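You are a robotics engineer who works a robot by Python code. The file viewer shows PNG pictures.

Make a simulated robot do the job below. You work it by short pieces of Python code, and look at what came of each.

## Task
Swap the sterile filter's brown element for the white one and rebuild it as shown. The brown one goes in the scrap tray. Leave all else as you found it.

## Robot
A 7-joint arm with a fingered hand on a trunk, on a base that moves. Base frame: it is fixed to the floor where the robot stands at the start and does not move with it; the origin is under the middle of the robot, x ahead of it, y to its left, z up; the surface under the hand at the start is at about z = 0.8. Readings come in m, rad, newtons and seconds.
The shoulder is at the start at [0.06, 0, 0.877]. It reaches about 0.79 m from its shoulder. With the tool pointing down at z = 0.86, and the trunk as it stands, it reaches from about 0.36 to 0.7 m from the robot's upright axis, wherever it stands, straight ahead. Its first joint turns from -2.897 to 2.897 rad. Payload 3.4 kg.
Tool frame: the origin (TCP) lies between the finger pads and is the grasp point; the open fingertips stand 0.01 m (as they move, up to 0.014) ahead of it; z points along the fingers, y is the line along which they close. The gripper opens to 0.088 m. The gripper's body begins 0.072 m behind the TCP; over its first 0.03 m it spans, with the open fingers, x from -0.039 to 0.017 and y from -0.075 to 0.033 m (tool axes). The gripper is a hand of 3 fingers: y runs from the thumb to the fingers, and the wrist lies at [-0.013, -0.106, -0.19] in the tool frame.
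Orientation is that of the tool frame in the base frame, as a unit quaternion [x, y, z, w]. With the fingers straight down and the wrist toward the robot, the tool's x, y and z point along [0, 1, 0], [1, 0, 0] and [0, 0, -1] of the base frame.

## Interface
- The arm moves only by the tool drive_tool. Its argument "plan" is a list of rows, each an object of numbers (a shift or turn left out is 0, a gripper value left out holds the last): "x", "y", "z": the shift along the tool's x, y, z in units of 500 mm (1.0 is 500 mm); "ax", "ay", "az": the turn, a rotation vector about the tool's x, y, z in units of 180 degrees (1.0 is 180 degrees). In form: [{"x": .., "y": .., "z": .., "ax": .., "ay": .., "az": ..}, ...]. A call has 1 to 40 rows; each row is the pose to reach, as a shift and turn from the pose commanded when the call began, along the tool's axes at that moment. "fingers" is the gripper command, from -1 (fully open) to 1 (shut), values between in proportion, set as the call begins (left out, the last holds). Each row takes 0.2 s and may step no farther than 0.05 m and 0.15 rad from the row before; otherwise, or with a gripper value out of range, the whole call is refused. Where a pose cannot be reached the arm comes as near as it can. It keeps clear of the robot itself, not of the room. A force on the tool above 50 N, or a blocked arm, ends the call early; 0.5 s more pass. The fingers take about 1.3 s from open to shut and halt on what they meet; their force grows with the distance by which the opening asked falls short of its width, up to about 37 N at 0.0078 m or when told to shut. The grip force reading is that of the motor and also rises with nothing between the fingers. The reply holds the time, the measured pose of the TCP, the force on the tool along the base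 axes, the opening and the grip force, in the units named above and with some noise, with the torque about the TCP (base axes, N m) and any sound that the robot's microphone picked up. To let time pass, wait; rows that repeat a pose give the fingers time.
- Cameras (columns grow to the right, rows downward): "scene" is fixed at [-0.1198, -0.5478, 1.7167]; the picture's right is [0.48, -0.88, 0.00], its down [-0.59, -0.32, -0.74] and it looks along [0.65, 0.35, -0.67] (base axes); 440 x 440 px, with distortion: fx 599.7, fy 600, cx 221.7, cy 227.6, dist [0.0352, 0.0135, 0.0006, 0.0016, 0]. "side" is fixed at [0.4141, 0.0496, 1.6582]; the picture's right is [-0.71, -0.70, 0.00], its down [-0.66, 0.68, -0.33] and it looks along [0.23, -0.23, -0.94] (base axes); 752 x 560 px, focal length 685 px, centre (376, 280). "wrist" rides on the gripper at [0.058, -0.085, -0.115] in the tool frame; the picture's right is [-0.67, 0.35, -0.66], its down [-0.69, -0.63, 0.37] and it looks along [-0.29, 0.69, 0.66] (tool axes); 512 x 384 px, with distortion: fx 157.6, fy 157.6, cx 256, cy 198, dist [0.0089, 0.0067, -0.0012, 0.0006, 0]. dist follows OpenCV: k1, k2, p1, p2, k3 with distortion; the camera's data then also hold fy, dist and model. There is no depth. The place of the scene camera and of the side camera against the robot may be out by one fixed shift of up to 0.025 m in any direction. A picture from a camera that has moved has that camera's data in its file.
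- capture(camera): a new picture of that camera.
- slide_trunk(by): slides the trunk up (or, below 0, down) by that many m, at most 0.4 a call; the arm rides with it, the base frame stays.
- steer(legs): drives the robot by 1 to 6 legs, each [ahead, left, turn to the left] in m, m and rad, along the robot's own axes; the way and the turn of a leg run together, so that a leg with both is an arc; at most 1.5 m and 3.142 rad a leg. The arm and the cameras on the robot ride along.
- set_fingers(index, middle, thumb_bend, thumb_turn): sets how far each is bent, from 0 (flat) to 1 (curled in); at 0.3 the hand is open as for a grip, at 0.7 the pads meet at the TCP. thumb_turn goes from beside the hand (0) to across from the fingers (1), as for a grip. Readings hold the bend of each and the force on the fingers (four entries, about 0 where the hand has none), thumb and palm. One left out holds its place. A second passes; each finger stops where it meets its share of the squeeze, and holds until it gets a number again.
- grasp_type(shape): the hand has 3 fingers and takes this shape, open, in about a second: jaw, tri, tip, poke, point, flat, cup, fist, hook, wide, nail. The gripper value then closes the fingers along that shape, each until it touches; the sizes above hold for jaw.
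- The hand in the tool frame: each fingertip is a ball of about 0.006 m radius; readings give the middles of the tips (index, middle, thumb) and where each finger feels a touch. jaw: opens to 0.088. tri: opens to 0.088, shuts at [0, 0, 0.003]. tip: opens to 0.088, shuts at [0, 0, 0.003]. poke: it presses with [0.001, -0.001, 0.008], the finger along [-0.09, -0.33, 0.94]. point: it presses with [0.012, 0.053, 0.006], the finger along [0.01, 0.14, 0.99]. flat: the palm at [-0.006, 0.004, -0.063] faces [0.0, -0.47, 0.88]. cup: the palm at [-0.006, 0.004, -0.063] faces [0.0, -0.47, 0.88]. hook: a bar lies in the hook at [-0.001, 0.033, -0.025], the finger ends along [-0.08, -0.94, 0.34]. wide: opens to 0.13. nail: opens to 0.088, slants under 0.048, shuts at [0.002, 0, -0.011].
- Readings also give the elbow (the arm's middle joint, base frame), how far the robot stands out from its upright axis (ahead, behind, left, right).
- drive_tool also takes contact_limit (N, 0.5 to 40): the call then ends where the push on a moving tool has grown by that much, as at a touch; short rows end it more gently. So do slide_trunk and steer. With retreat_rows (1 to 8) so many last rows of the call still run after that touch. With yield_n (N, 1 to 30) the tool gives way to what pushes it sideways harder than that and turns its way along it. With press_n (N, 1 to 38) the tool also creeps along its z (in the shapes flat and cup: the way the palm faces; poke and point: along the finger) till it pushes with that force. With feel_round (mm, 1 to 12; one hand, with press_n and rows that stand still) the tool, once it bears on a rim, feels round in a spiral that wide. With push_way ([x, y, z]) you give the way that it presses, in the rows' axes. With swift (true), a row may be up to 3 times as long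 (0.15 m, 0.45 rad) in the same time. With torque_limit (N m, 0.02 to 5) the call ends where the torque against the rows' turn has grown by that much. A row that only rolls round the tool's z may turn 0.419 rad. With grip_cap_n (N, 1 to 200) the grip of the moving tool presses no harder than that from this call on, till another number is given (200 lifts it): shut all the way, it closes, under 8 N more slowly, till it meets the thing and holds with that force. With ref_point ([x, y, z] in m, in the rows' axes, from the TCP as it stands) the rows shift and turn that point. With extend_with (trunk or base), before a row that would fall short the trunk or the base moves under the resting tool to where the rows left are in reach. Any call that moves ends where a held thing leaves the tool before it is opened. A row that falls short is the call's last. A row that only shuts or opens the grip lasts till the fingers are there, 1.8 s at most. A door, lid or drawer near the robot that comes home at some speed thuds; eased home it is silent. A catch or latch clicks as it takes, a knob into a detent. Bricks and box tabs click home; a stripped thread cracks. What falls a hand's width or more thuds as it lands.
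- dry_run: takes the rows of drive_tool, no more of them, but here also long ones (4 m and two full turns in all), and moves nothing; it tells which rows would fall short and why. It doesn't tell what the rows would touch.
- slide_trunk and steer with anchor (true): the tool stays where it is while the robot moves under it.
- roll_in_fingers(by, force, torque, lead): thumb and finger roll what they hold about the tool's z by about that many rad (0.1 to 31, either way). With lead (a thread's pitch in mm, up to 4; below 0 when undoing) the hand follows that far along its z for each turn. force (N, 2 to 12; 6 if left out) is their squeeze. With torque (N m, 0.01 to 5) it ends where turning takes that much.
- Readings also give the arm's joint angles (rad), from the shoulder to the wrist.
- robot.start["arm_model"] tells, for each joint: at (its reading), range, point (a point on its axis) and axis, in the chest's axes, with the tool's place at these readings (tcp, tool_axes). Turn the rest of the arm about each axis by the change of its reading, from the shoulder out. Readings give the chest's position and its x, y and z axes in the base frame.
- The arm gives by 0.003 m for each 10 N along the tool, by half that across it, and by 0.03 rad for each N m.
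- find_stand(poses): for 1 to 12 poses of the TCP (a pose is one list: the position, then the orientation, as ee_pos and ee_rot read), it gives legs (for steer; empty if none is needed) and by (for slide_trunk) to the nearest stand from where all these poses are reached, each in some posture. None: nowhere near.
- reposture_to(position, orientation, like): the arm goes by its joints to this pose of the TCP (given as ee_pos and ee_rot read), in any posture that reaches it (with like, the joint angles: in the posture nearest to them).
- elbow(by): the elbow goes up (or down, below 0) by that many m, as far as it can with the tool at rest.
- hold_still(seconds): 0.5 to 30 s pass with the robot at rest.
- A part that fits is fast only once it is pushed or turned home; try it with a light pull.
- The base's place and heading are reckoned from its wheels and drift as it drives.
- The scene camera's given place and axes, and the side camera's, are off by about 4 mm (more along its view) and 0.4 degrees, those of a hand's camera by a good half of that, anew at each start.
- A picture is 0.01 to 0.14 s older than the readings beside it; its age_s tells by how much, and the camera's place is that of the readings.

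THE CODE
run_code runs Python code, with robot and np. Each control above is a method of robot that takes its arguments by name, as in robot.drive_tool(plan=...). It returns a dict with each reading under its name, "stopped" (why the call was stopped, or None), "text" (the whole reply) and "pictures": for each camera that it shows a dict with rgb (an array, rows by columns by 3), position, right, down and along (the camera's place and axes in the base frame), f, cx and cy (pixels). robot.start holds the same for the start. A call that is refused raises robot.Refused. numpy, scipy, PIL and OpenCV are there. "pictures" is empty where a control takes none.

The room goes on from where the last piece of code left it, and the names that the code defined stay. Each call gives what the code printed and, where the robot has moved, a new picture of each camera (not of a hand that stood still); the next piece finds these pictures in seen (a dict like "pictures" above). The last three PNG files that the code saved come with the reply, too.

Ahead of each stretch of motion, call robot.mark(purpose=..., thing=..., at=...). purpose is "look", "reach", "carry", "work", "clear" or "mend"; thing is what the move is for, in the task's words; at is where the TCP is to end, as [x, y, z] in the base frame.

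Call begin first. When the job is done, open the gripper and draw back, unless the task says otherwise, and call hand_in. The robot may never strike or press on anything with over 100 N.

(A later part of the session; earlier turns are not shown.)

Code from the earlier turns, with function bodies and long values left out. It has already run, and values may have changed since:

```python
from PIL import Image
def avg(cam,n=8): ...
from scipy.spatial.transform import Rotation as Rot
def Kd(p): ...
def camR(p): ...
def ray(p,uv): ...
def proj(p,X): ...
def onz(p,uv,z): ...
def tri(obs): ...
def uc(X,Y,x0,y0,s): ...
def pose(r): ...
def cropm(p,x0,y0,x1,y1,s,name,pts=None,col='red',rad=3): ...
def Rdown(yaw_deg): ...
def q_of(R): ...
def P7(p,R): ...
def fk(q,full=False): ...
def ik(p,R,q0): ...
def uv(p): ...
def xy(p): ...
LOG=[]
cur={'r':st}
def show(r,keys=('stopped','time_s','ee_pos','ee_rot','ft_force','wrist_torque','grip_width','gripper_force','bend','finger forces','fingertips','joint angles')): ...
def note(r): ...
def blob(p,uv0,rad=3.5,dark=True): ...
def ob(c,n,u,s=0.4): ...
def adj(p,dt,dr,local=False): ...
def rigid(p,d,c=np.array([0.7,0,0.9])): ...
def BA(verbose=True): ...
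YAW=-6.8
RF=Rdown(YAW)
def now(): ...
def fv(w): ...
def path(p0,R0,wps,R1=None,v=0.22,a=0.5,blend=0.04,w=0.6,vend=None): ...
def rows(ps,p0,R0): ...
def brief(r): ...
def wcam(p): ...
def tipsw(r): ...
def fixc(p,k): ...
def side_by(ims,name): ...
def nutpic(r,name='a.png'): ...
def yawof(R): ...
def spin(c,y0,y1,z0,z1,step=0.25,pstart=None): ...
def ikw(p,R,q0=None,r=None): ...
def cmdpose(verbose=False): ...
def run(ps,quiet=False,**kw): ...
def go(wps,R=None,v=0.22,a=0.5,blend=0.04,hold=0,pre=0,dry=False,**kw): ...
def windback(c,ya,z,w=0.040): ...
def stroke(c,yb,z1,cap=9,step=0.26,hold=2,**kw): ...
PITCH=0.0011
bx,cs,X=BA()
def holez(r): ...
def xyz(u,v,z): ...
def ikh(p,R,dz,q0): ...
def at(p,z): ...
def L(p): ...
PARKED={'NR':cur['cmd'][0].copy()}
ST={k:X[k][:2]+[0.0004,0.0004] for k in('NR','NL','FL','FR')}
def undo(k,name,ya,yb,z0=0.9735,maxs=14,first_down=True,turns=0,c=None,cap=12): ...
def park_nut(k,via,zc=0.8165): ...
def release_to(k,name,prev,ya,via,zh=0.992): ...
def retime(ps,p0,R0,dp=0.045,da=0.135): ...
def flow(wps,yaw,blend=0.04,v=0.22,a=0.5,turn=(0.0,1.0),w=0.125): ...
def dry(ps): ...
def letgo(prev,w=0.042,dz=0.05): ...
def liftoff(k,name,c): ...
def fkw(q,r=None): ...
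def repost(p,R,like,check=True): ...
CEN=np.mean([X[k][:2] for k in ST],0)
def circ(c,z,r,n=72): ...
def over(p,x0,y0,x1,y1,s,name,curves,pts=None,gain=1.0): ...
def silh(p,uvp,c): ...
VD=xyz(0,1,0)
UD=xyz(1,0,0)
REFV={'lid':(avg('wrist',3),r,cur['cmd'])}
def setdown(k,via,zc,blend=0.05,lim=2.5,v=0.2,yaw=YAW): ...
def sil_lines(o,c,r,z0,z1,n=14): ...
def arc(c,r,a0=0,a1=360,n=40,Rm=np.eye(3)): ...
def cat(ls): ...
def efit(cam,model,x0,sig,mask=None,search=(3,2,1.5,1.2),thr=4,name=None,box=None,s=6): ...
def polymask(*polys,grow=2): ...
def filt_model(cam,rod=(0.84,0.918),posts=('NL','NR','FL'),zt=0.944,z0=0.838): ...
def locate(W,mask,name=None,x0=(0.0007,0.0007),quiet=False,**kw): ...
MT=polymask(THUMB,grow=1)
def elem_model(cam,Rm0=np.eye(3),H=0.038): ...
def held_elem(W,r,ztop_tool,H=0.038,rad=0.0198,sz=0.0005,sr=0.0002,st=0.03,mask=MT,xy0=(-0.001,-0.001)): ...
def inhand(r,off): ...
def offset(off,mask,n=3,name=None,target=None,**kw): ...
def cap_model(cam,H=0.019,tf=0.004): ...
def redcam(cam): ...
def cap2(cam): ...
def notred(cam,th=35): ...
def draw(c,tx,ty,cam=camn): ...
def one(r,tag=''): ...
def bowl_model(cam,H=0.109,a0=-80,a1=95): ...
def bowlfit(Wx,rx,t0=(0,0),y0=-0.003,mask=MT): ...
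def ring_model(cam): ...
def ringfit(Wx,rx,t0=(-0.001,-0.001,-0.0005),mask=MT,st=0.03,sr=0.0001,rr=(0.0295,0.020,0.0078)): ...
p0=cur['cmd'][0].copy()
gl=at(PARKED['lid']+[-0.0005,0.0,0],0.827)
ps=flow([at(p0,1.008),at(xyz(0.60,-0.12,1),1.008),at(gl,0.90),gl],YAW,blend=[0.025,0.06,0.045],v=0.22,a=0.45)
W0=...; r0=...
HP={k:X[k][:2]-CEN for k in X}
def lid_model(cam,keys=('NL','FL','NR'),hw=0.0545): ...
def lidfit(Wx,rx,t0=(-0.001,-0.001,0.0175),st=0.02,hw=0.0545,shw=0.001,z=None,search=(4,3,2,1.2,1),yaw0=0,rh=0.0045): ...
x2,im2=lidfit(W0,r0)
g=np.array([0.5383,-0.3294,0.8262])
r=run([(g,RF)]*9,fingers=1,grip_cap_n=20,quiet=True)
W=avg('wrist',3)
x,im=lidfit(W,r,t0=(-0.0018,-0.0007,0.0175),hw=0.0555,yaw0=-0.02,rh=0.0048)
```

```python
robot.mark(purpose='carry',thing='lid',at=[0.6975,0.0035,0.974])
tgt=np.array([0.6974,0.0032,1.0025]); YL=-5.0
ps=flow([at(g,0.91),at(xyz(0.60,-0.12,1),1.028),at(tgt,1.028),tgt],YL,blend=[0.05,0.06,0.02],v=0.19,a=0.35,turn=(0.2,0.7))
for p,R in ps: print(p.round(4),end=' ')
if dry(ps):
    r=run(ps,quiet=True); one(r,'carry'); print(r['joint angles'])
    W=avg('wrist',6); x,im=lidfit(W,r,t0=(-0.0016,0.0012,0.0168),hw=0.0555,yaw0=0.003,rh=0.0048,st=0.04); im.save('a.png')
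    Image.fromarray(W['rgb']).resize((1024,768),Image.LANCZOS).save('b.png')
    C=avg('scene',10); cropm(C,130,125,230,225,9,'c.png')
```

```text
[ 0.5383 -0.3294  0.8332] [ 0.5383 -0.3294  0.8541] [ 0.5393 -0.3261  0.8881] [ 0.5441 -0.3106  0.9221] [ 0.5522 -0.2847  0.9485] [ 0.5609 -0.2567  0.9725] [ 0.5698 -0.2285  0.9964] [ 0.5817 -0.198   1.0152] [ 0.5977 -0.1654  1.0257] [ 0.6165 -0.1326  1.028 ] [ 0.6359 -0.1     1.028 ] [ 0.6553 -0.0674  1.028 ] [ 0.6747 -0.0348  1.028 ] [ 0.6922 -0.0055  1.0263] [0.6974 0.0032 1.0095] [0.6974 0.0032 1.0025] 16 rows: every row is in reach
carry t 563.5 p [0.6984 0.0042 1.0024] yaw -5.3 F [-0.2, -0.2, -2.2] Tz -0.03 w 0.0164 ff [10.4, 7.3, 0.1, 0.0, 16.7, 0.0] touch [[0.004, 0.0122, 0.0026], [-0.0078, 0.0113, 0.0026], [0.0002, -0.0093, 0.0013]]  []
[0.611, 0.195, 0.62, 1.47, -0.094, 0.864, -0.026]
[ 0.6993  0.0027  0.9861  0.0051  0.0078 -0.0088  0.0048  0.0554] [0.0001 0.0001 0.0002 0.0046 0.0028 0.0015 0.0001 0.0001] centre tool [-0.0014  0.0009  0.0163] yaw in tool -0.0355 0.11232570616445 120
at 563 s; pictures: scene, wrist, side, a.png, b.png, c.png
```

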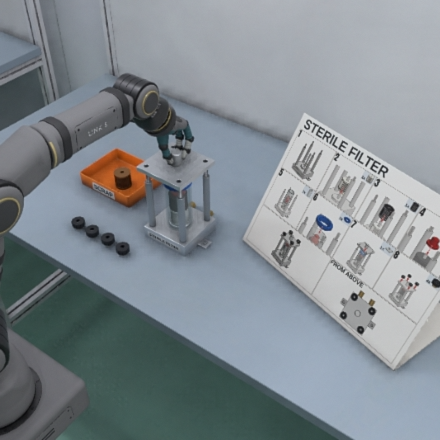

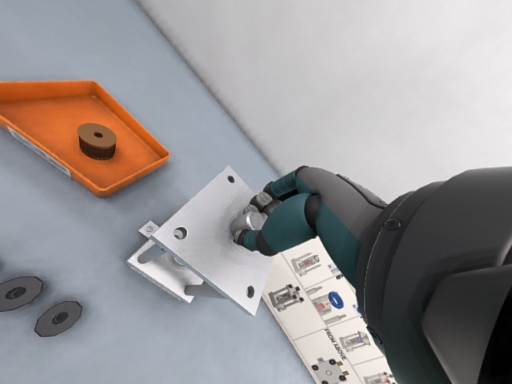

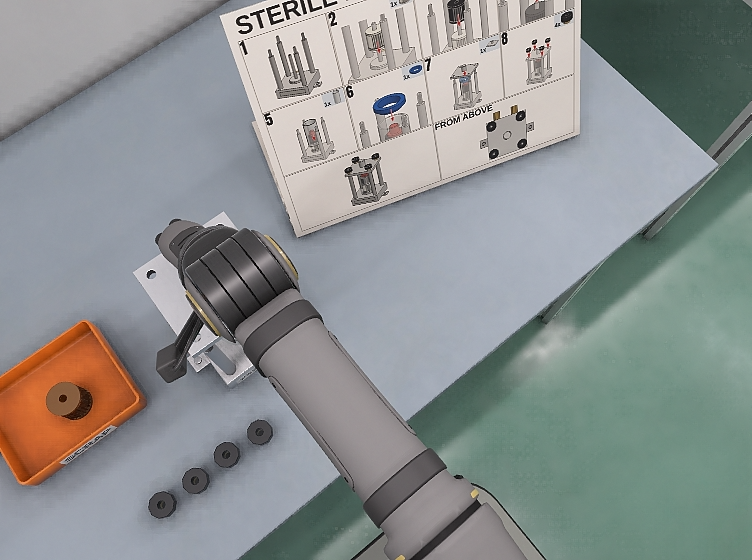

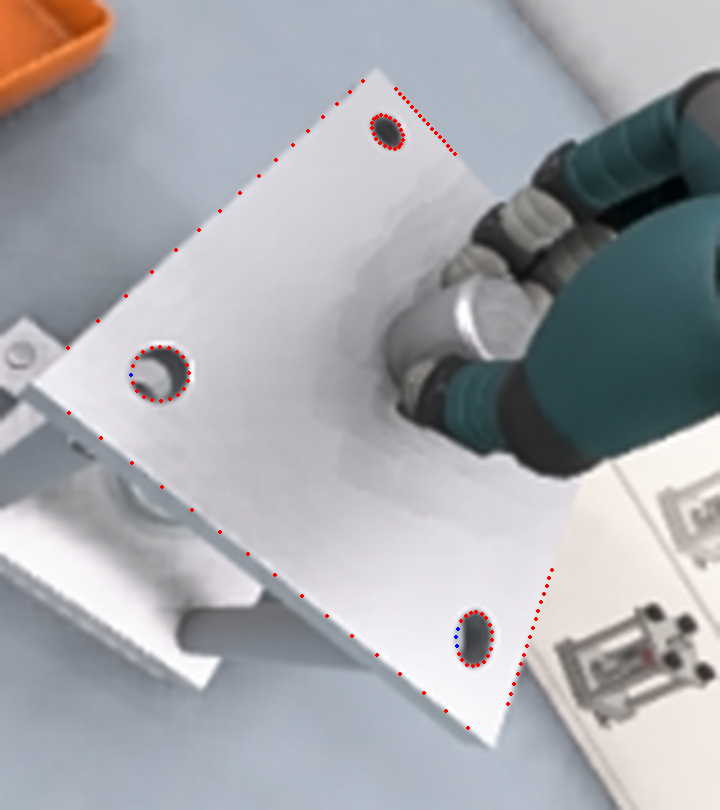

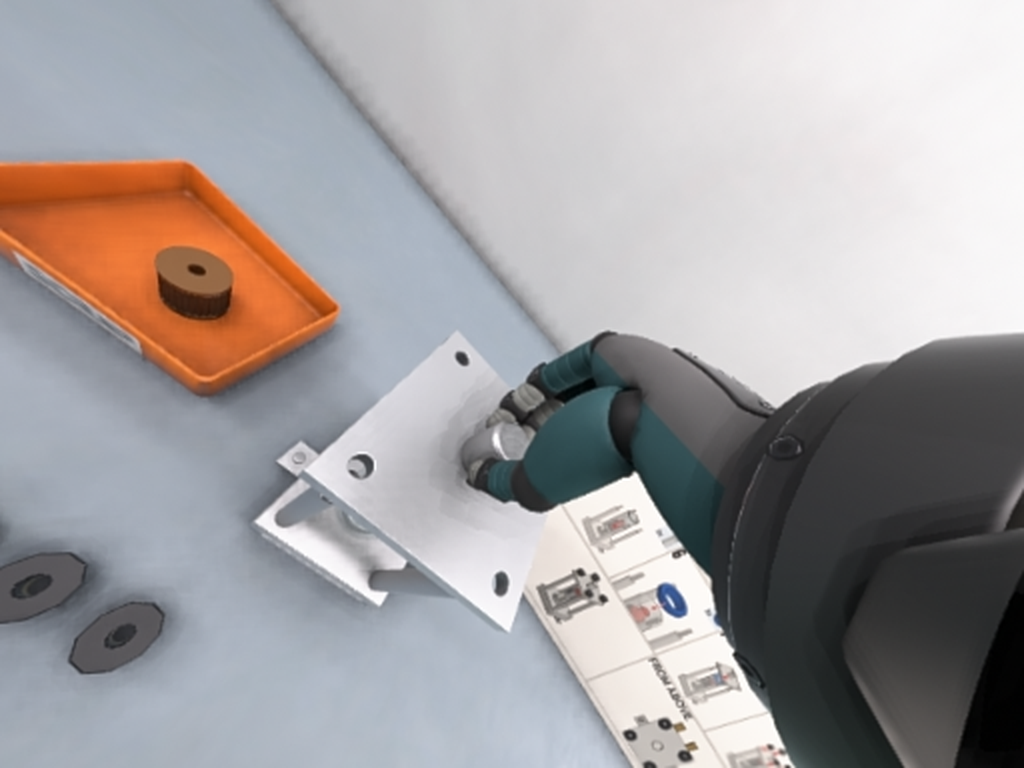

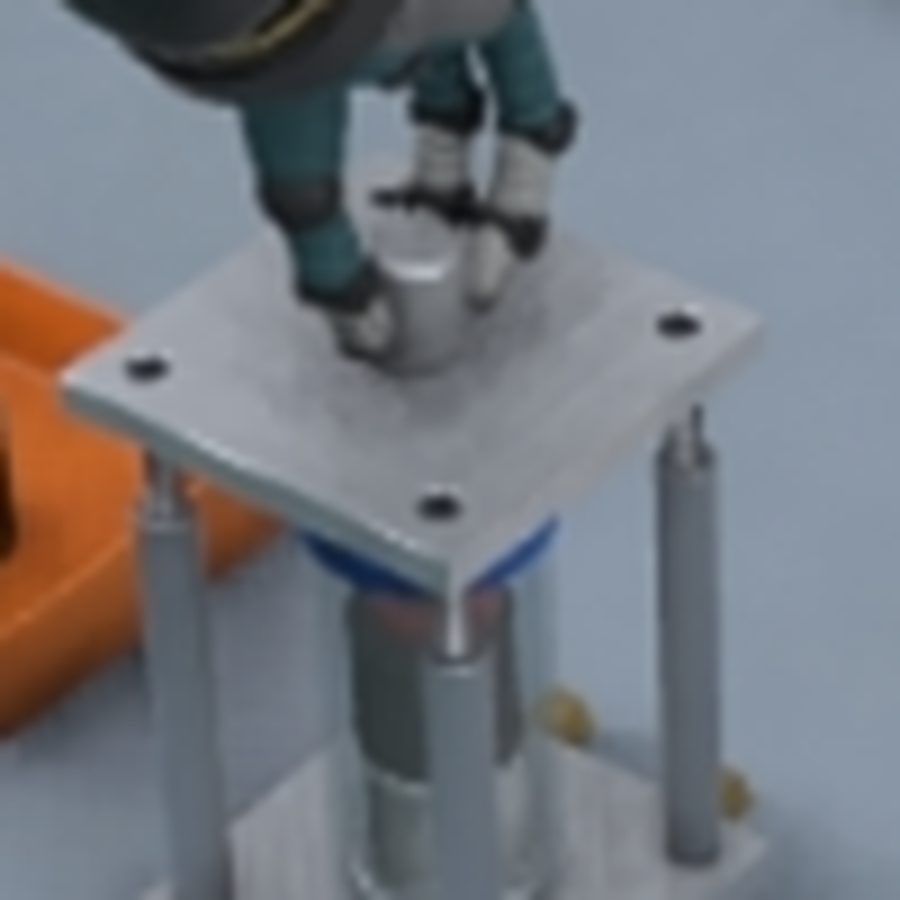

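```python
c=np.array([0.6974,0.0029]); RL=Rdown(-4.35)
ps=[(at(c,1.001),Rdown(-4.6))]+[(at(c,z),RL) for z in np.arange(0.999,0.9685,-0.003)]
r=run(ps,contact_limit=4,quiet=True); one(r,'seat'); print(cur['cmd'][0])
W=avg('wrist',6); x,im=lidfit(W,r,t0=(-0.0014,0.0009,0.0163),hw=0.0555,yaw0=0.003,rh=0.0048,st=0.04,search=(2,1.2,1))
side_by([cropm(W,130,150,305,330,4.5,None),cropm(REFV['lid'][0],130,150,305,330,4.5,None)],'a.png'); print(pose(REFV['lid'][1])[0])
C=avg('scene',10); cropm(C,130,125,230,225,9,'c.png')
```

```text
seat t 566.6 p [0.6986 0.0033 0.9743] yaw -4.3 F [-0.6, 0.1, -3.5] Tz 0.03 w 0.0164 ff [10.6, 7.5, 0.1, 0.1, 16.9, 0.0] touch [[0.0041, 0.0126, 0.0035], [-0.0075, 0.0107, 0.0032], [0.0003, -0.0096, 0.002]] stopped in row 12: the force on the tool changed by as much as was ask []
[0.6978 0.0027 0.9745]
[ 0.6988  0.0005  0.9585 -0.0008  0.0006  0.003   0.0051  0.0555] [0.0001 0.0001 0.0002 0.0051 0.0032 0.0014 0.0001 0.0001] centre tool [-0.0028  0.0004  0.0158] yaw in tool -0.0407 0.0951867270161693 109
[0.6993 0.0031 0.974 ]
at 567 s; pictures: scene, wrist, side, a.png, c.png
```

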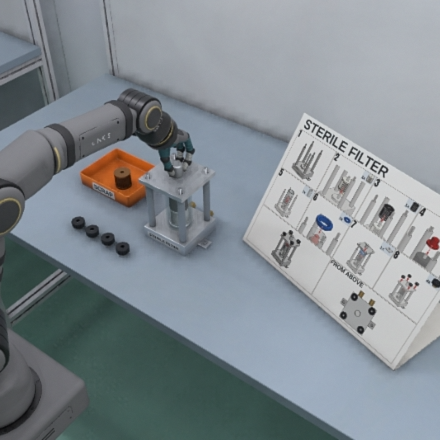

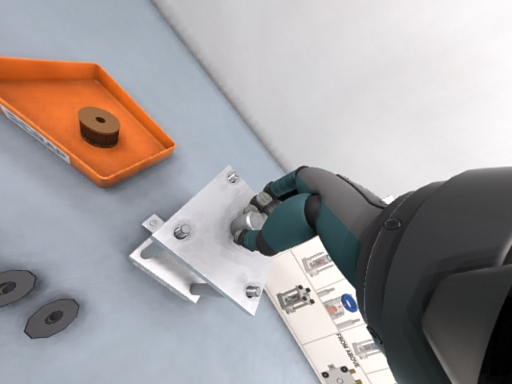

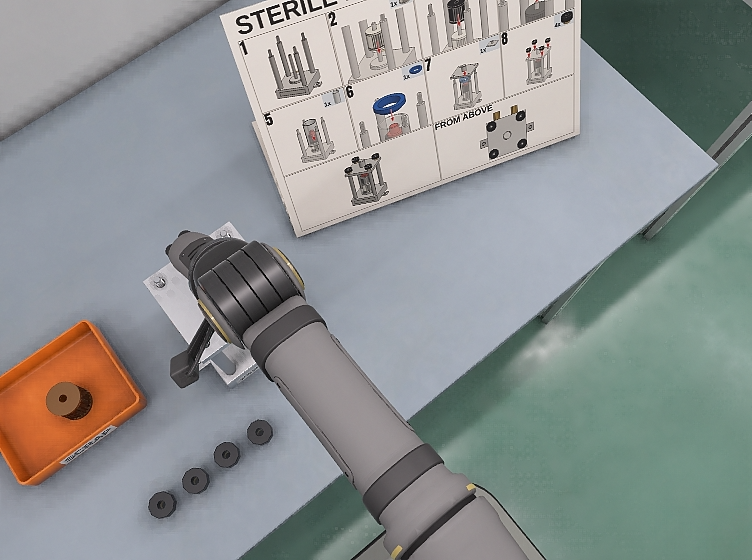

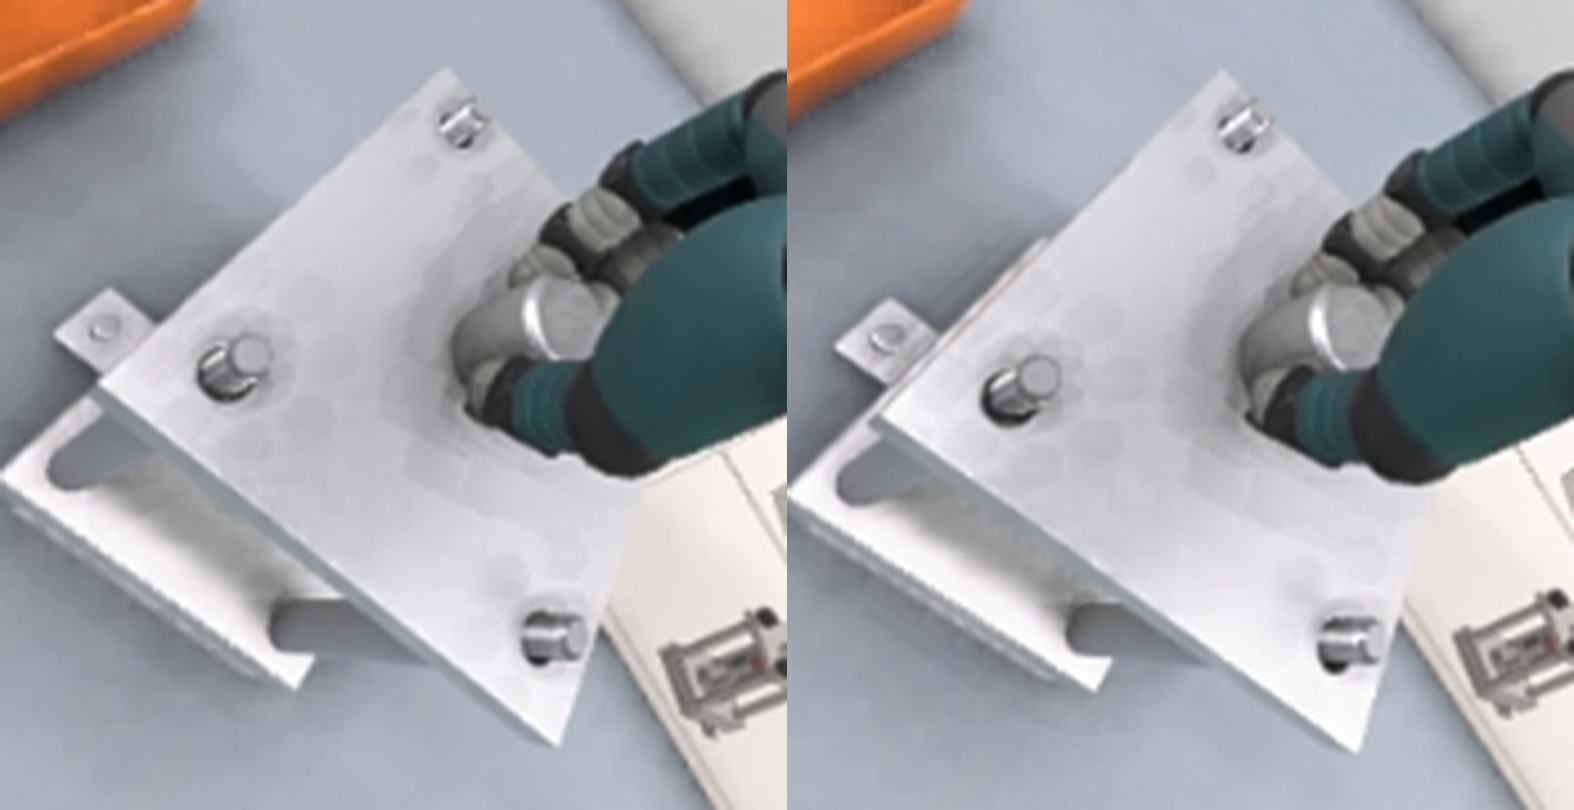

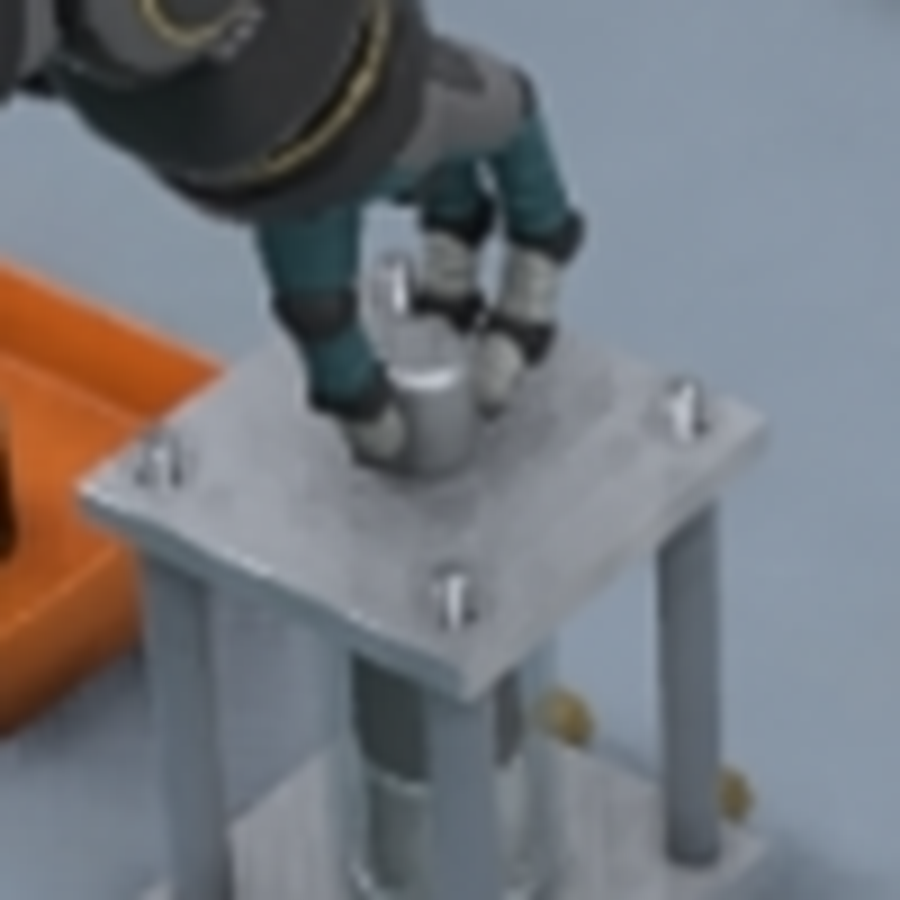

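```python
for e in LOG:
    if e['time_s']<385:
        ex=[l for l in e['text'].split('\n') if ':' not in l[:45] or l.startswith(('roll','stopped','heard'))]
        p,R=pose(e)
        print(e['time_s'],p.round(4),'y%.0f'%yawof(R),e.get('mean force',e['ft_force']),'Tz',e['wrist_torque'][2],'w',e['grip_width'],e['finger forces'][0],e['finger forces'][4],' '.join(ex)[:260])
```

```text
0345  0.9739] y-7 [-0.07, -0.17, 0.21] Tz 0.01 w 0.024 4.7 5.0 
47.2 [ 0.653  -0.0344  0.9744] y53 [0.03, 0.11, -0.05] Tz -0.01 w 0.0334 0.1 0.0 
118.3 [ 0.6529 -0.0365  0.9762] y62 [-0.48, 0.31, 0.16] Tz -0.02 w 0.0301 0.0 0.0 
121.2 [ 0.653  -0.0357  0.9771] y-80 [-0.5, 0.2, 0.1] Tz 0.0 w 0.0374 0.0 0.0 
125.2 [ 0.6525 -0.0351  0.9782] y55 [-3.09, 1.15, -3.05] Tz -0.04 w 0.0227 8.0 9.3 
129.2 [ 0.652  -0.0346  0.9769] y-80 [-0.7, -0.4, 0.8] Tz -0.03 w 0.0389 0.0 0.0 
133.2 [ 0.6526 -0.0363  0.9793] y55 [0.13, 0.21, 0.04] Tz 0.01 w 0.0248 8.1 8.0 
134.5 [ 0.6526 -0.0351  0.9981] y55 [0.4, 0.2, -0.2] Tz -0.02 w 0.0248 8.0 8.1 
137.6 [0.5945 0.1174 0.8315] y-6 [0.3, 0.3, -0.2] Tz -0.01 w 0.0248 8.1 8.1 
139.3 [0.5957 0.1184 0.8156] y-7 [0.4, -0.3, 0.3] Tz -0.01 w 0.0248 8.1 8.1 
140.6 [0.5955 0.1185 0.8151] y-7 [1.0, 0.0, 0.5] Tz 0.04 w 0.0246 8.5 8.4 stopped in row 4: the force on the tool changed by as much as was asked; the commanded pose now lies on the row's line, as far along as the tool got
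142.0 [0.5943 0.1195 0.8145] y-7 [0.23, 0.03, 0.39] Tz 0.02 w 0.0411 0.0 0.1 
143.2 [0.5939 0.1179 0.8631] y-7 [0.3, 0.0, 1.1] Tz -0.02 w 0.0412 0.1 0.0 
146.4 [0.7437 0.0387 0.9937] y-75 [-0.1, -0.3, -0.1] Tz 0.01 w 0.0413 0.0 0.1 
147.2 [0.7454 0.0386 0.976 ] y-75 [0.2, 0.2, 0.3] Tz -0.01 w 0.0413 0.1 0.0 
150.8 [0.747  0.0373 0.9762] y45 [2.87, -1.78, -1.71] Tz 0.0 w 0.0238 8.9 7.2 
154.1 [0.7449 0.0381 0.9743] y-75 [0.0, 0.8, -0.3] Tz 0.0 w 0.0409 0.0 0.0 
157.7 [0.7456 0.0361 0.9755] y45 [1.05, -0.55, -1.82] Tz -0.04 w 0.0249 7.4 6.2 
161.0 [0.7439 0.0373 0.974 ] y-75 [-0.2, -0.3, 0.3] Tz 0.0 w 0.0393 0.1 0.1 
164.8 [0.7456 0.0362 0.9757] y45 [1.08, -2.23, -2.5] Tz 0.0 w 0.0247 7.5 7.6 
168.4 [0.7455 0.0367 0.9756] y-75 [0.4, 0.0, -0.2] Tz -0.01 w 0.0397 0.0 0.0 
172.2 [0.7488 0.036  0.976 ] y45 [3.07, -2.88, -4.27] Tz -0.01 w 0.023 9.3 7.7 
175.9 [0.7455 0.0359 0.9768] y-75 [-1.2, 1.0, -0.4] Tz -0.02 w 0.041 0.0 0.0 
179.8 [0.7466 0.0374 0.9771] y45 [1.7, -0.82, -2.19] Tz -0.04 w 0.0242 8.2 7.0 
183.2 [0.7449 0.038  0.9766] y-75 [-0.3, 0.4, 0.6] Tz -0.05 w 0.0387 0.1 0.0 
187.0 [0.7458 0.0359 0.9777] y45 [2.92, -0.16, -1.72] Tz -0.03 w 0.0212 9.3 7.2 
190.3 [0.7458 0.0384 0.9758] y-75 [-0.3, -1.2, 0.1] Tz 0.01 w 0.0399 0.0 0.0 
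194.1 [0.7465 0.0367 0.9778] y45 [-0.78, 0.98, -2.17] Tz -0.04 w 0.0251 7.9 7.0 
197.4 [0.7454 0.0371 0.9783] y-75 [0.1, -0.3, 0.0] Tz 0.02 w 0.0398 0.0 0.0 
201.2 [0.7456 0.0365 0.9787] y45 [0.69, 0.96, -0.13] Tz -0.01 w 0.0243 4.3 2.8 
202.2 [0.7457 0.0356 0.9808] y45 [1.9, 0.3, 4.4] Tz -0.01 w 0.0242 6.5 5.5 stopped in row 3: the force on the tool changed by as much as was asked; the commanded pose now lies on the row's line, as far along as the tool got
205.4 [0.7444 0.0378 0.977 ] y-75 [0.0, -0.2, 0.1] Tz 0.0 w 0.0398 0.0 0.0 
209.4 [0.7469 0.0375 0.9776] y45 [1.47, 0.12, -2.42] Tz -0.01 w 0.0237 10.9 9.1 
212.9 [0.7453 0.0369 0.9763] y-75 [-0.1, 0.3, -0.2] Tz -0.01 w 0.0392 0.1 0.0 
217.2 [0.7458 0.0372 0.9791] y45 [2.67, 0.53, 0.58] Tz -0.02 w 0.0242 10.8 9.0 
218.4 [0.7447 0.0373 0.9973] y45 [-0.1, 0.6, -0.7] Tz 0.02 w 0.0253 5.4 5.2 
221.0 [0.5971 0.1622 0.8236] y-7 [0.2, -0.2, 0.1] Tz 0.01 w 0.0234 4.9 4.9 
222.8 [0.5985 0.1626 0.8145] y-7 [-0.5, -0.2, 1.3] Tz -0.03 w 0.0244 5.9 6.1 stopped in row 5: the force on the tool changed by as much as was asked; the commanded pose now lies on the row's line, as far along as the tool got
224.2 [0.5986 0.1627 0.8141] y-7 [0.0, -0.1, 0.54] Tz -0.02 w 0.0416 0.1 0.0 
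227.1 [0.6618 0.0475 0.9917] y-80 [-0.3, 0.0, 0.5] Tz 0.01 w 0.0418 0.0 0.0 
228.1 [0.6621 0.0477 0.9733] y-80 [-1.4, -0.2, -0.3] Tz 0.03 w 0.0418 0.1 0.1 
232.4 [0.6624 0.048  0.9738] y62 [3.6, -1.4, -0.4] Tz -0.05 w 0.0219 11.0 10.7 
236.2 [0.6618 0.0485 0.9742] y-80 [0.1, 0.3, 0.7] Tz 0.0 w 0.0394 0.0 0.0 
240.2 [0.6622 0.0491 0.9748] y62 [3.7, -1.4, 1.5] Tz -0.03 w 0.0209 11.7 11.0 
244.2 [0.6611 0.0486 0.9749] y-80 [-0.4, 0.0, -0.5] Tz -0.01 w 0.0402 0.1 0.0 
248.1 [0.6633 0.0472 0.9755] y62 [1.2, -1.3, 0.0] Tz -0.05 w 0.0242 11.1 11.4 
251.9 [0.6631 0.0484 0.9753] y-80 [0.1, -1.0, 0.6] Tz 0.01 w 0.04 0.0 0.0 
255.9 [0.6634 0.0482 0.9758] y62 [2.8, -1.2, 0.8] Tz -0.02 w 0.022 11.5 10.9 
259.8 [0.6627 0.0468 0.9749] y-80 [-0.3, -0.2, -0.1] Tz -0.01 w 0.0387 0.0 0.1 
263.4 [0.6639 0.0478 0.9755] y62 [1.7, -1.1, -0.6] Tz -0.04 w 0.0215 11.7 11.1 
267.3 [0.6623 0.0492 0.9749] y-80 [0.2, -0.3, 0.0] Tz 0.02 w 0.0385 0.0 0.1 
271.4 [0.6621 0.0494 0.9759] y62 [3.4, 0.1, 1.1] Tz -0.02 w 0.0204 13.5 11.7 
275.1 [0.6619 0.0498 0.9755] y-80 [0.9, -0.4, -0.1] Tz -0.02 w 0.0404 0.0 0.0 
279.3 [0.6634 0.047  0.977 ] y62 [-1.4, 0.93, -2.72] Tz -0.05 w 0.0226 10.7 11.7 
283.1 [0.6617 0.047  0.9775] y-80 [-0.6, -0.1, 1.3] Tz 0.01 w 0.0393 0.1 0.0 
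287.2 [0.6636 0.0479 0.9789] y62 [0.04, 0.22, 0.16] Tz 0.0 w 0.0207 11.8 11.9 
288.6 [0.6636 0.0466 0.9977] y62 [0.6, 0.1, -0.2] Tz -0.01 w 0.0207 11.8 11.8 
292.0 [0.6051 0.208  0.8186] y-7 [-0.8, 0.7, 0.0] Tz 0.0 w 0.0206 11.5 11.5 
293.4 [0.6054 0.2082 0.8149] y-7 [0.6, 0.3, 1.1] Tz 0.0 w 0.021 12.0 11.9 stopped in row 5: the force on the tool changed by as much as was asked; the commanded pose now lies on the row's line, as far along as the tool got
295.0 [0.6054 0.2081 0.8148] y-7 [-0.12, 0.08, 0.19] Tz 0.02 w 0.0415 0.0 0.1 
296.4 [0.6047 0.2066 0.888 ] y-7 [-0.2, -0.2, 0.9] Tz 0.02 w 0.0401 0.0 0.0 
299.7 [0.6239 0.1247 1.0395] y-30 [0.1, 0.7, -0.1] Tz 0.03 w 0.0401 0.1 0.1 
302.0 [ 0.7354 -0.0462  0.9915] y-75 [-0.5, 0.4, -0.7] Tz -0.02 w 0.0401 0.0 0.1 
303.0 [ 0.7355 -0.0451  0.9734] y-75 [-0.4, 0.1, 0.3] Tz 0.03 w 0.0401 0.1 0.0 
306.6 [ 0.7366 -0.0454  0.9728] y41 [3.2, 0.3, -1.4] Tz 0.0 w 0.0193 13.4 11.0 
310.0 [ 0.7363 -0.0452  0.9727] y-75 [0.2, 0.4, 0.2] Tz -0.02 w 0.0408 0.1 0.0 
313.6 [ 0.7364 -0.0455  0.9733] y41 [1.0, -0.4, 2.0] Tz 0.02 w 0.0222 11.9 11.6 
317.0 [ 0.7358 -0.0465  0.9744] y-75 [0.7, -0.3, -0.9] Tz -0.01 w 0.0395 0.1 0.0 
320.7 [ 0.7355 -0.0466  0.9749] y41 [2.8, 0.8, -0.1] Tz -0.02 w 0.0244 11.6 9.7 
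324.1 [ 0.7363 -0.0449  0.9742] y-75 [0.1, 0.5, 0.4] Tz -0.01 w 0.0398 0.0 0.1 
327.7 [ 0.7365 -0.0454  0.9746] y41 [-0.1, 1.3, 0.6] Tz -0.04 w 0.0255 5.3 4.4 
331.1 [ 0.7363 -0.0454  0.9745] y-75 [-0.1, 0.6, 0.3] Tz 0.01 w 0.0401 0.0 0.0 
334.8 [ 0.7358 -0.045   0.9757] y41 [0.2, -0.6, -1.6] Tz -0.05 w 0.0236 10.5 10.9 
338.1 [ 0.736  -0.0454  0.9751] y-75 [0.0, 1.7, -0.6] Tz 0.0 w 0.0398 0.0 0.1 
341.8 [ 0.7359 -0.0456  0.976 ] y41 [1.7, 0.5, 0.0] Tz -0.04 w 0.0256 4.9 3.7 
345.2 [ 0.7363 -0.046   0.9758] y-75 [1.0, 0.1, -0.6] Tz -0.03 w 0.0401 0.1 0.1 
348.8 [ 0.7364 -0.0462  0.976 ] y41 [2.4, -0.5, 0.4] Tz -0.03 w 0.0256 10.6 9.0 
352.1 [ 0.7364 -0.0465  0.9761] y-75 [-1.0, -1.0, 0.1] Tz 0.03 w 0.0403 0.0 0.1 
356.3 [ 0.7357 -0.0457  0.9776] y41 [0.7, 0.2, -0.6] Tz -0.03 w 0.0259 4.6 4.0 
359.7 [ 0.7359 -0.045   0.9782] y-75 [-0.1, -0.3, 0.4] Tz 0.02 w 0.0397 0.0 0.0 
363.8 [ 0.7354 -0.0454  0.9787] y41 [-1.54, -0.07, -0.36] Tz -0.04 w 0.0243 4.0 5.1 
364.8 [ 0.7356 -0.0456  0.98  ] y41 [0.3, 0.0, 3.1] Tz -0.02 w 0.0232 9.3 10.2 stopped in row 3: the force on the tool changed by as much as was asked; the commanded pose now lies on the row's line, as far along as the tool got
368.3 [ 0.736  -0.0439  0.9776] y-75 [0.5, -0.2, -0.2] Tz 0.02 w 0.0399 0.0 0.1 
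372.3 [ 0.7354 -0.0462  0.9786] y41 [-1.87, -0.46, 0.1] Tz 0.06 w 0.0234 10.6 12.4 
373.6 [ 0.7361 -0.043   0.9968] y41 [-0.1, 0.4, -0.4] Tz 0.01 w 0.0234 11.5 11.6 
376.5 [0.5844 0.073  0.8185] y-7 [-0.4, 0.3, -0.4] Tz -0.01 w 0.0233 10.9 10.9 
378.0 [0.5852 0.0742 0.8133] y-7 [0.4, -0.3, 1.0] Tz -0.05 w 0.0235 11.5 11.2 stopped in row 5: the force on the tool changed by as much as was asked; the commanded pose now lies on the row's line, as far along as the tool got
380.2 [0.5849 0.0745 0.813 ] y-7 [0.11, -0.13, 0.15] Tz -0.02 w 0.0412 0.1 0.0 
382.8 [0.6981 0.0022 1.0032] y-7 [-0.5, -0.5, -0.3] Tz 0.03 w 0.0412 0.0 0.0 
383.7 [0.698  0.0026 1.0029] y-7 [-0.6, -0.2, 0.3] Tz 0.02 w 0.0777 0.1 0.0
at 567 s; pictures: none, as the robot has not moved
```

```python
for e in LOG:
    if e['time_s']<122:
        ex=[l for l in e['text'].split('\n') if ':' not in l[:25] or l.startswith(('roll','stopped','heard'))]
        p,R=pose(e)
        print(e['time_s'],p.round(4),'y%.0f'%yawof(R),e.get('mean force',e['ft_force']),'Tz',e['wrist_torque'][2],'w',e['grip_width'],e['finger forces'][0],e['finger forces'][4],' '.join(ex)[:600])
        if e['time_s'] in(47.2,118.3): print(e['text'])
print(PITCH, ST)
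```

```text
1.7 [ 0.5718 -0.0768  1.0057] y-7 [0.7, 0.6, -0.4] Tz -0.03 w 0.0876 0.0 0.0 trunk travel left (down, up): [-0.35, 0.24]
2.6 [ 0.5715 -0.0768  1.0058] y-7 [0.2, -0.7, 0.4] Tz 0.01 w 0.0878 0.1 0.0 trunk travel left (down, up): [-0.35, 0.24]
4.6 [ 0.6564 -0.0333  0.9995] y-7 [-0.2, 0.0, 0.5] Tz -0.03 w 0.044 0.0 0.0 joints allow a turn about the tool's z of: [1.745, -1.396] trunk travel left (down, up): [-0.35, 0.24]
5.7 [ 0.6539 -0.0337  0.9737] y-7 [0.8, -0.6, 0.1] Tz 0.01 w 0.044 0.0 0.0 joints allow a turn about the tool's z of: [1.92, -1.571] trunk travel left (down, up): [-0.35, 0.24]
7.2 [ 0.6539 -0.0345  0.9739] y-7 [-0.07, -0.17, 0.21] Tz 0.01 w 0.024 4.7 5.0 joints allow a turn about the tool's z of: [1.92, -1.571] trunk travel left (down, up): [-0.35, 0.24]
47.2 [ 0.653  -0.0344  0.9744] y53 [0.03, 0.11, -0.05] Tz -0.01 w 0.0334 0.1 0.0 trunk travel left (down, up): [-0.35, 0.24]
time_s: 47.2
ee_pos: [0.653, -0.0344, 0.9744]
ee_rot: [0.319, 0.948, -0.002, -0.003]
ft_force: [0.3, 0.0, 0.3]
mean force: [0.03, 0.11, -0.05]
wrist_torque: [0.01, 0.02, -0.01]
grip_width: 0.0334
gripper_force: 0.1
shape: tip
bend: [0.54, 0.94, 0.54, 1.0]
finger forces: [0.1, 0.0, 0.0, 0.1, 0.0, 0.0]
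fingertips: [[-0.0001, 0.0229, 0.0047], [-0.007, -0.0043, -0.0399], [0.0005, -0.0247, 0.0015]]
joint angles: [0.234, 0.394, -0.194, 1.096, 0.709, 1.571, -1.421]
elbow: [0.3334, 0.0248, 1.1038]
trunk travel left (down, up): [-0.35, 0.24]
robot x, y, heading: [0.1572, 0.0816, -0.12]
stands out: [0.544, 0.264, 0.27, 0.279]
chest position: [0.1539, 0.0847, 0.8753]
chest axes: [[0.9928, -0.1199, 0.0002], [0.1199, 0.9928, -0.0003], [-0.0001, 0.0003, 1.0]]
fingers rolled: -6.283
strokes: 4
118.3 [ 0.6529 -0.0365  0.9762] y62 [-0.48, 0.31, 0.16] Tz -0.02 w 0.0301 0.0 0.0 trunk travel left (down, up): [-0.35, 0.24]
time_s: 118.3
ee_pos: [0.6529, -0.0365, 0.9762]
ee_rot: [0.239, 0.971, -0.001, -0.006]
ft_force: [0.4, 0.1, -0.2]
mean force: [-0.48, 0.31, 0.16]
wrist_torque: [0.0, 0.0, -0.02]
grip_width: 0.0301
gripper_force: 0.0
shape: tip
bend: [0.55, 0.93, 0.56, 1.0]
finger forces: [0.0, 0.0, 0.1, 0.0, 0.0, 0.1]
fingertips: [[0.0001, 0.0219, 0.0043], [-0.0071, -0.004, -0.0397], [-0.0004, -0.0232, 0.0029]]
joint angles: [0.284, 0.506, -0.14, 0.923, 0.717, 1.717, -1.504]
elbow: [0.3565, 0.0086, 1.0894]
trunk travel left (down, up): [-0.35, 0.24]
robot x, y, heading: [0.1572, 0.0816, -0.12]
stands out: [0.546, 0.264, 0.27, 0.279]
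chest position: [0.1539, 0.0847, 0.8753]
chest axes: [[0.9928, -0.1199, 0.0001], [0.1199, 0.9928, -0.0003], [-0.0001, 0.0003, 1.0]]
fingers rolled: -9.599
strokes: 7
121.2 [ 0.653  -0.0357  0.9771] y-80 [-0.5, 0.2, 0.1] Tz 0.0 w 0.0374 0.0 0.0 joints allow a turn about the tool's z of: [0.698, -2.793] trunk travel left (down, up): [-0.35, 0.24]
0.0011 {'NR': array([ 0.6517, -0.0348]), 'NL': array([0.662 , 0.0481]), 'FL': array([0.7448, 0.038 ]), 'FR': array([ 0.7347, -0.0449])}
at 567 s; pictures: none, as the robot has not moved
```

```python
p0=cur['cmd'][0].copy()
robot.mark(purpose='clear',thing='lid',at=L(at(p0,1.005)))
r=note(robot.grasp_type(shape='tip')); one(r,'shape'); cmdpose(); p0=cur['cmd'][0].copy(); print(p0)
gn=at(PARKED['FR']+[-0.0003,0.0,0],0.8145)
ps=flow([at(p0,1.012),at(gn+[0.012,0,0],1.012),at(gn,0.91),gn],YAW,blend=[0.022,0.05,0.04],v=0.22,a=0.45)
for p,R in ps: print(p.round(4),end=' ')
if dry(ps):
    robot.mark(purpose='reach',thing='thumb nut',at=L(gn))
    r=run(ps,fingers=fv(0.044),quiet=True); one(r,'reach'); print(r['joint angles'])
    W=avg('wrist',4); cropm(W,200,180,295,280,8,'a.png')
    S=avg('side',8); C=avg('scene',8)
    side_by([over(fixc(S,'S'),130,210,310,390,4.5,None,[circ(CEN,0.9843,0.011)]),over(fixc(C,'C'),130,140,225,260,7,None,[circ(CEN,0.9843,0.011)])],'b.png')
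```

```text
shape t 567.5 p [0.6981 0.0032 0.9748] yaw -4.3 F [-0.6, 0.8, 0.8] Tz -0.04 w 0.078 ff [0.1, 0.1, 0.0, 0.1, 0.1, 0.0] touch None  []
[0.6971 0.0029 0.9746]
[0.6971 0.0029 0.9821] [0.6944 0.0049 1.0038] [0.6668 0.0246 1.012 ] [0.6343 0.048  1.0118] [0.6044 0.0682 0.9972] [0.5916 0.0743 0.9606] [0.5875 0.0743 0.9208] [0.5857 0.0743 0.8808] [0.5856 0.0743 0.8443] [0.5856 0.0743 0.822 ] [0.5856 0.0743 0.8145] 11 rows: every row is in reach
reach t 570.4 p [0.5873 0.0736 0.8165] yaw -6.8 F [-0.3, -0.2, 0.2] Tz -0.04 w 0.0425 ff [0.0, 0.0, 0.0, 0.0, 0.0, 0.0] touch None  []
[0.698, -0.096, 0.789, 2.372, 0.021, 0.192, 0.091]
at 570 s; pictures: scene, wrist, side, a.png, b.png
```

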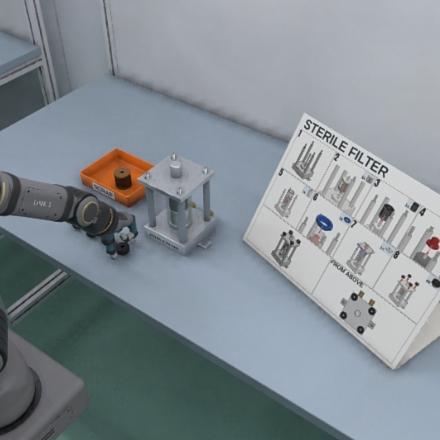

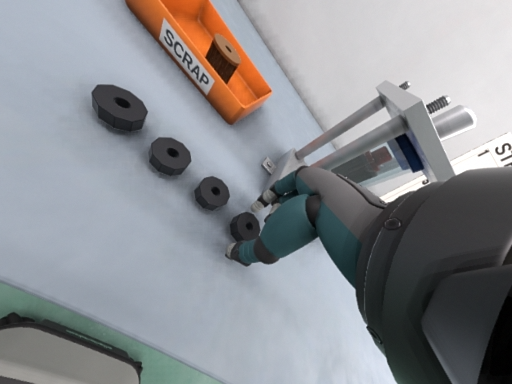

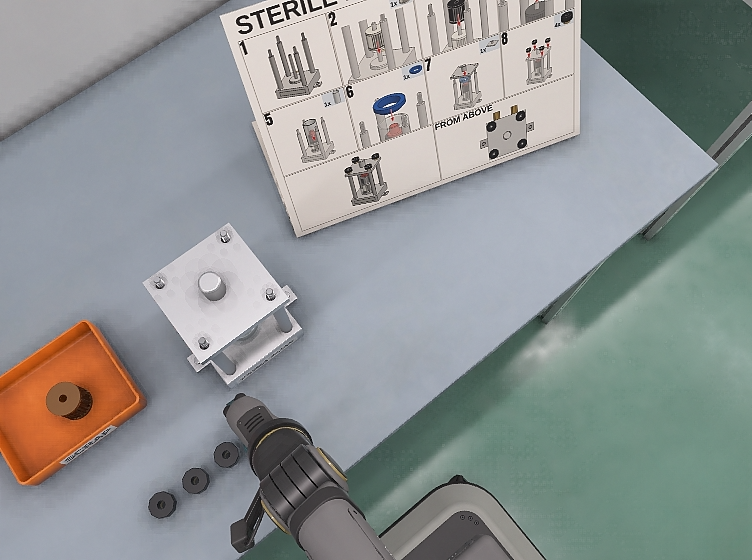

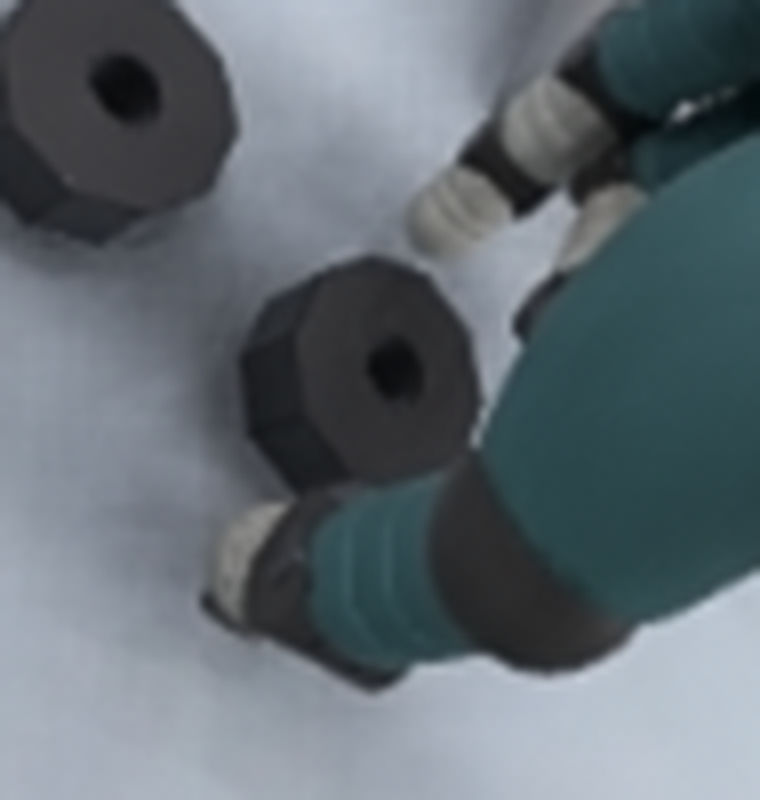

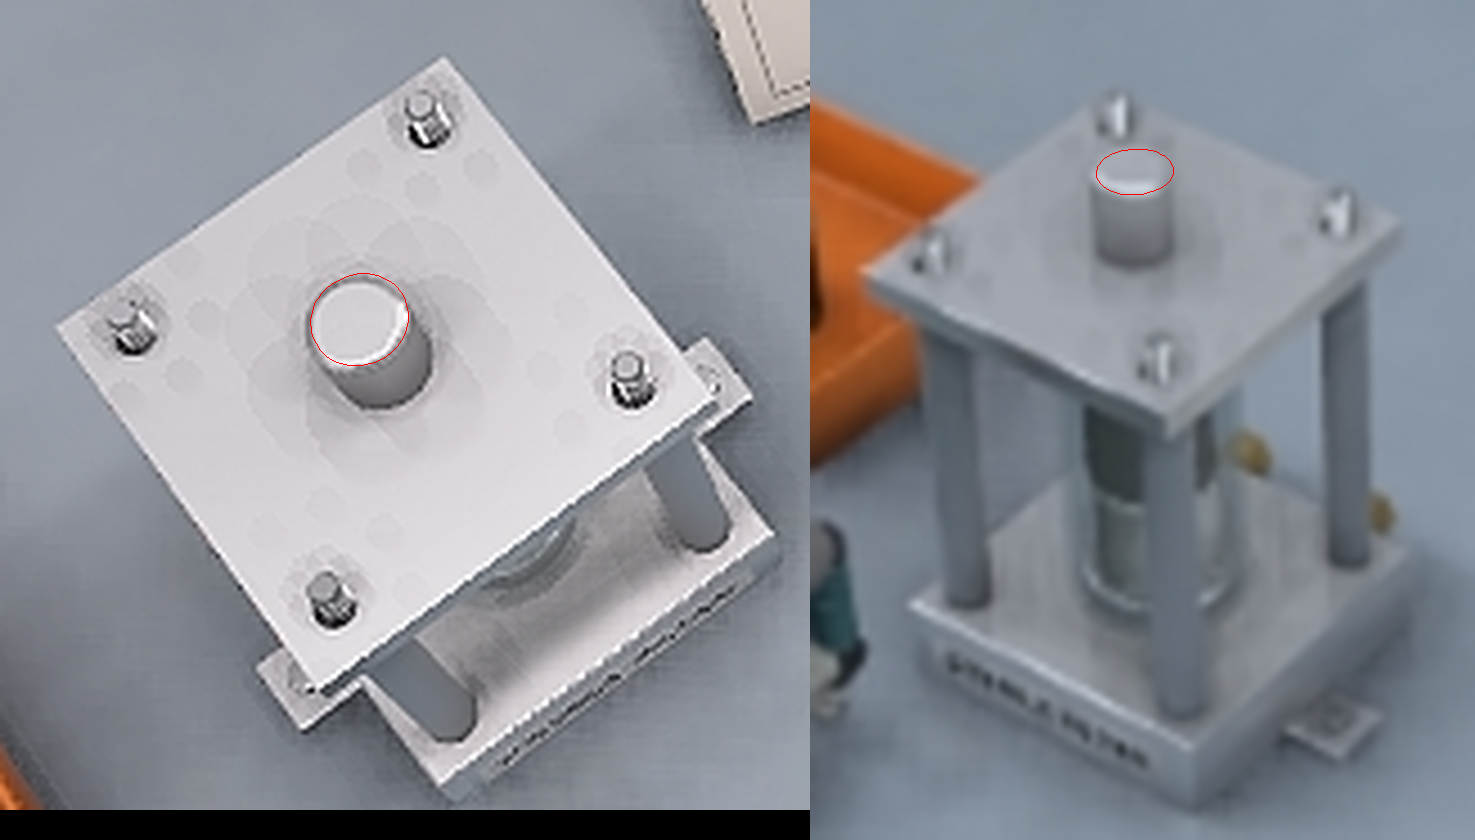

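```python
def nut_model(cam,N=10):
    o=np.array(cam['position'])
    def m(x,sel=[None]):
        Rm=Rot.from_rotvec([x[3],x[4],0]).as_matrix(); c=np.array(x[:3])
        P=[];T=[]
        if sel[0] is None:
            d=o-c; a=np.arctan2(d[1],d[0]); sel[0]=[k for k in range(N) if np.cos(x[5]+2*np.pi*k/N-a)>0.25]
        for k in range(N):
            an=x[5]+2*np.pi*k/N; n=np.array([np.cos(an),np.sin(an),0]); t=np.array([-n[1],n[0],0]); h=x[6]*np.tan(np.pi/N)
            for s in(-0.55,0,0.55):
                P.append(c+Rm@(n*x[6]+t*s*h)); T.append(Rm@t)
                if k in sel[0]: P.append(c+Rm@(n*x[6]+t*s*h-[0,0,x[8]])); T.append(Rm@t)
        return cat([(np.array(P),np.array(T)),arc(c,x[7],0,360,16,Rm)])
    return m
NUTP=[0.0135,0.0036,0.012]
def nutfit(Wx,c0,st=0.001,sz=0.0003,sp=(0.0001,0.0002,0.0001),mask=MT,t0=(0,0),quiet=False,ph0=None):
    cam=wcam(Wx); best=None
    u=blob(Wx,proj(cam,np.array(c0))[0],5); c=onz(cam,u,c0[2])
    for ph in (np.radians([0,9,18,27]) if ph0 is None else [ph0]):
        res=efit(cam,nut_model(cam),list(c)+[t0[0],t0[1],ph]+NUTP,[0.002,0.002,sz,st,st,0.3,*sp],mask,search=(1.5,1.2,1),box=(215,200,275,255),s=10,thr=2)
        sc=res[2]/res[3]
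        if best is None or sc<best[0]: best=(sc,res)
    x,sd,md,n,im=best[1]
    if not quiet: print('nut',x.round(4),'ph %.1f'%(np.degrees(x[5])%36),'sd',sd[:5].round(4),'res %.2f'%md,n)
    return x,im
x,im=nutfit(W,at(gn,0.8185),sp=(0.001,0.001,0.002)); im.save('a.png'); p,R=pose(r); print('tool',R.T@(x[:3]-p))
```

```text
nut [0.5841 0.0738 0.8185 0.     0.     0.3008 0.014  0.0041 0.0119] ph 17.2 sd [0.0002 0.0002 0.0003 0.001  0.001 ] res 0.09 41
tool [-0.0002 -0.0032 -0.002 ]
at 570 s; pictures: a.png
```

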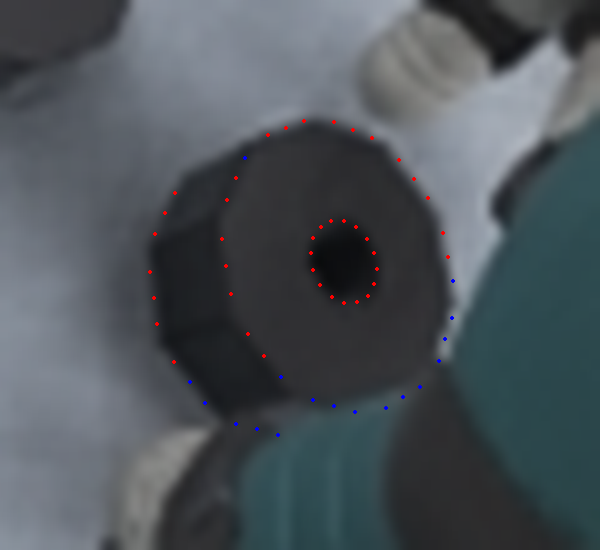

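```python
NUTP=[0.014,0.0041,0.012]
g=np.array([0.585,0.0738,0.8148])
r=run([(g,RF)]*6,fingers=1,grip_cap_n=12,quiet=True); one(r,'grip')
W=avg('wrist',4); x,im=nutfit(W,at(x,0.8185),st=0.05); im.save('a.png'); p,R=pose(r); print('tool',R.T@(x[:3]-p))
YR={'NR':(-80,55),'NL':(-80,62),'FL':(-75,45),'FR':(-75,41)}
tgt=at(X['FR']+[0.001,0.0005,0][:len(X['FR'])],0.990)
ps=flow([at(g,0.91),at(g+[0.012,0,0],1.018),at(tgt,1.018),tgt],41,blend=[0.04,0.05,0.02],v=0.2,a=0.4,turn=(0.45,0.95))
for p,R in ps: print(p.round(4),round(yawof(R)),end=' ')
dry(ps)
print(robot.dry_run(plan=rows(ps+spin(tgt,41,-80,0.977,0.977,0.3),*cur['cmd']))['text'][:600])
```

```text
grip t 572.8 p [0.5864 0.0745 0.816 ] yaw -6.8 F [-0.04, 0.15, -0.11] Tz 0.02 w 0.0251 ff [10.5, 0.0, 0.1, 0.1, 10.4, 0.0] touch [[-0.0006, 0.0145, 0.0026], None, [-0.0002, -0.0139, 0.0015]]  []
nut [ 0.5865  0.0735  0.8185 -0.0036  0.0005  0.2998  0.014   0.0041  0.012 ] ph 17.2 sd [0.0002 0.0002 0.0003 0.0225 0.0188] res 0.11 37
tool [-0.0009  0.0002 -0.0025]
[0.585  0.0738 0.8221] -7 [0.585  0.0738 0.8442] -7 [0.585  0.0738 0.8769] -7 [0.5861 0.0738 0.91  ] -7 [0.5887 0.0738 0.943 ] -7 [0.5926 0.0736 0.976 ] -7 [0.6048 0.0659 1.0052] -2 [0.6282 0.047  1.0175] 6 [0.6534 0.0255 1.018 ] 14 [0.6786 0.0039 1.018 ] 23 [ 0.7037 -0.0177  1.018 ] 31 [ 0.7283 -0.0388  1.0159] 39 [ 0.7353 -0.0448  0.9973] 41 [ 0.7353 -0.0448  0.99  ] 41 14 rows: every row is in reach
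every row is in reach
fingertips at the last pose, as now bent (base frame): [[0.739, -0.063, 0.974], [0.728, -0.044, 1.026], [0.733, -0.027, 0.975]]
at 573 s; pictures: scene, wrist, side, a.png
```

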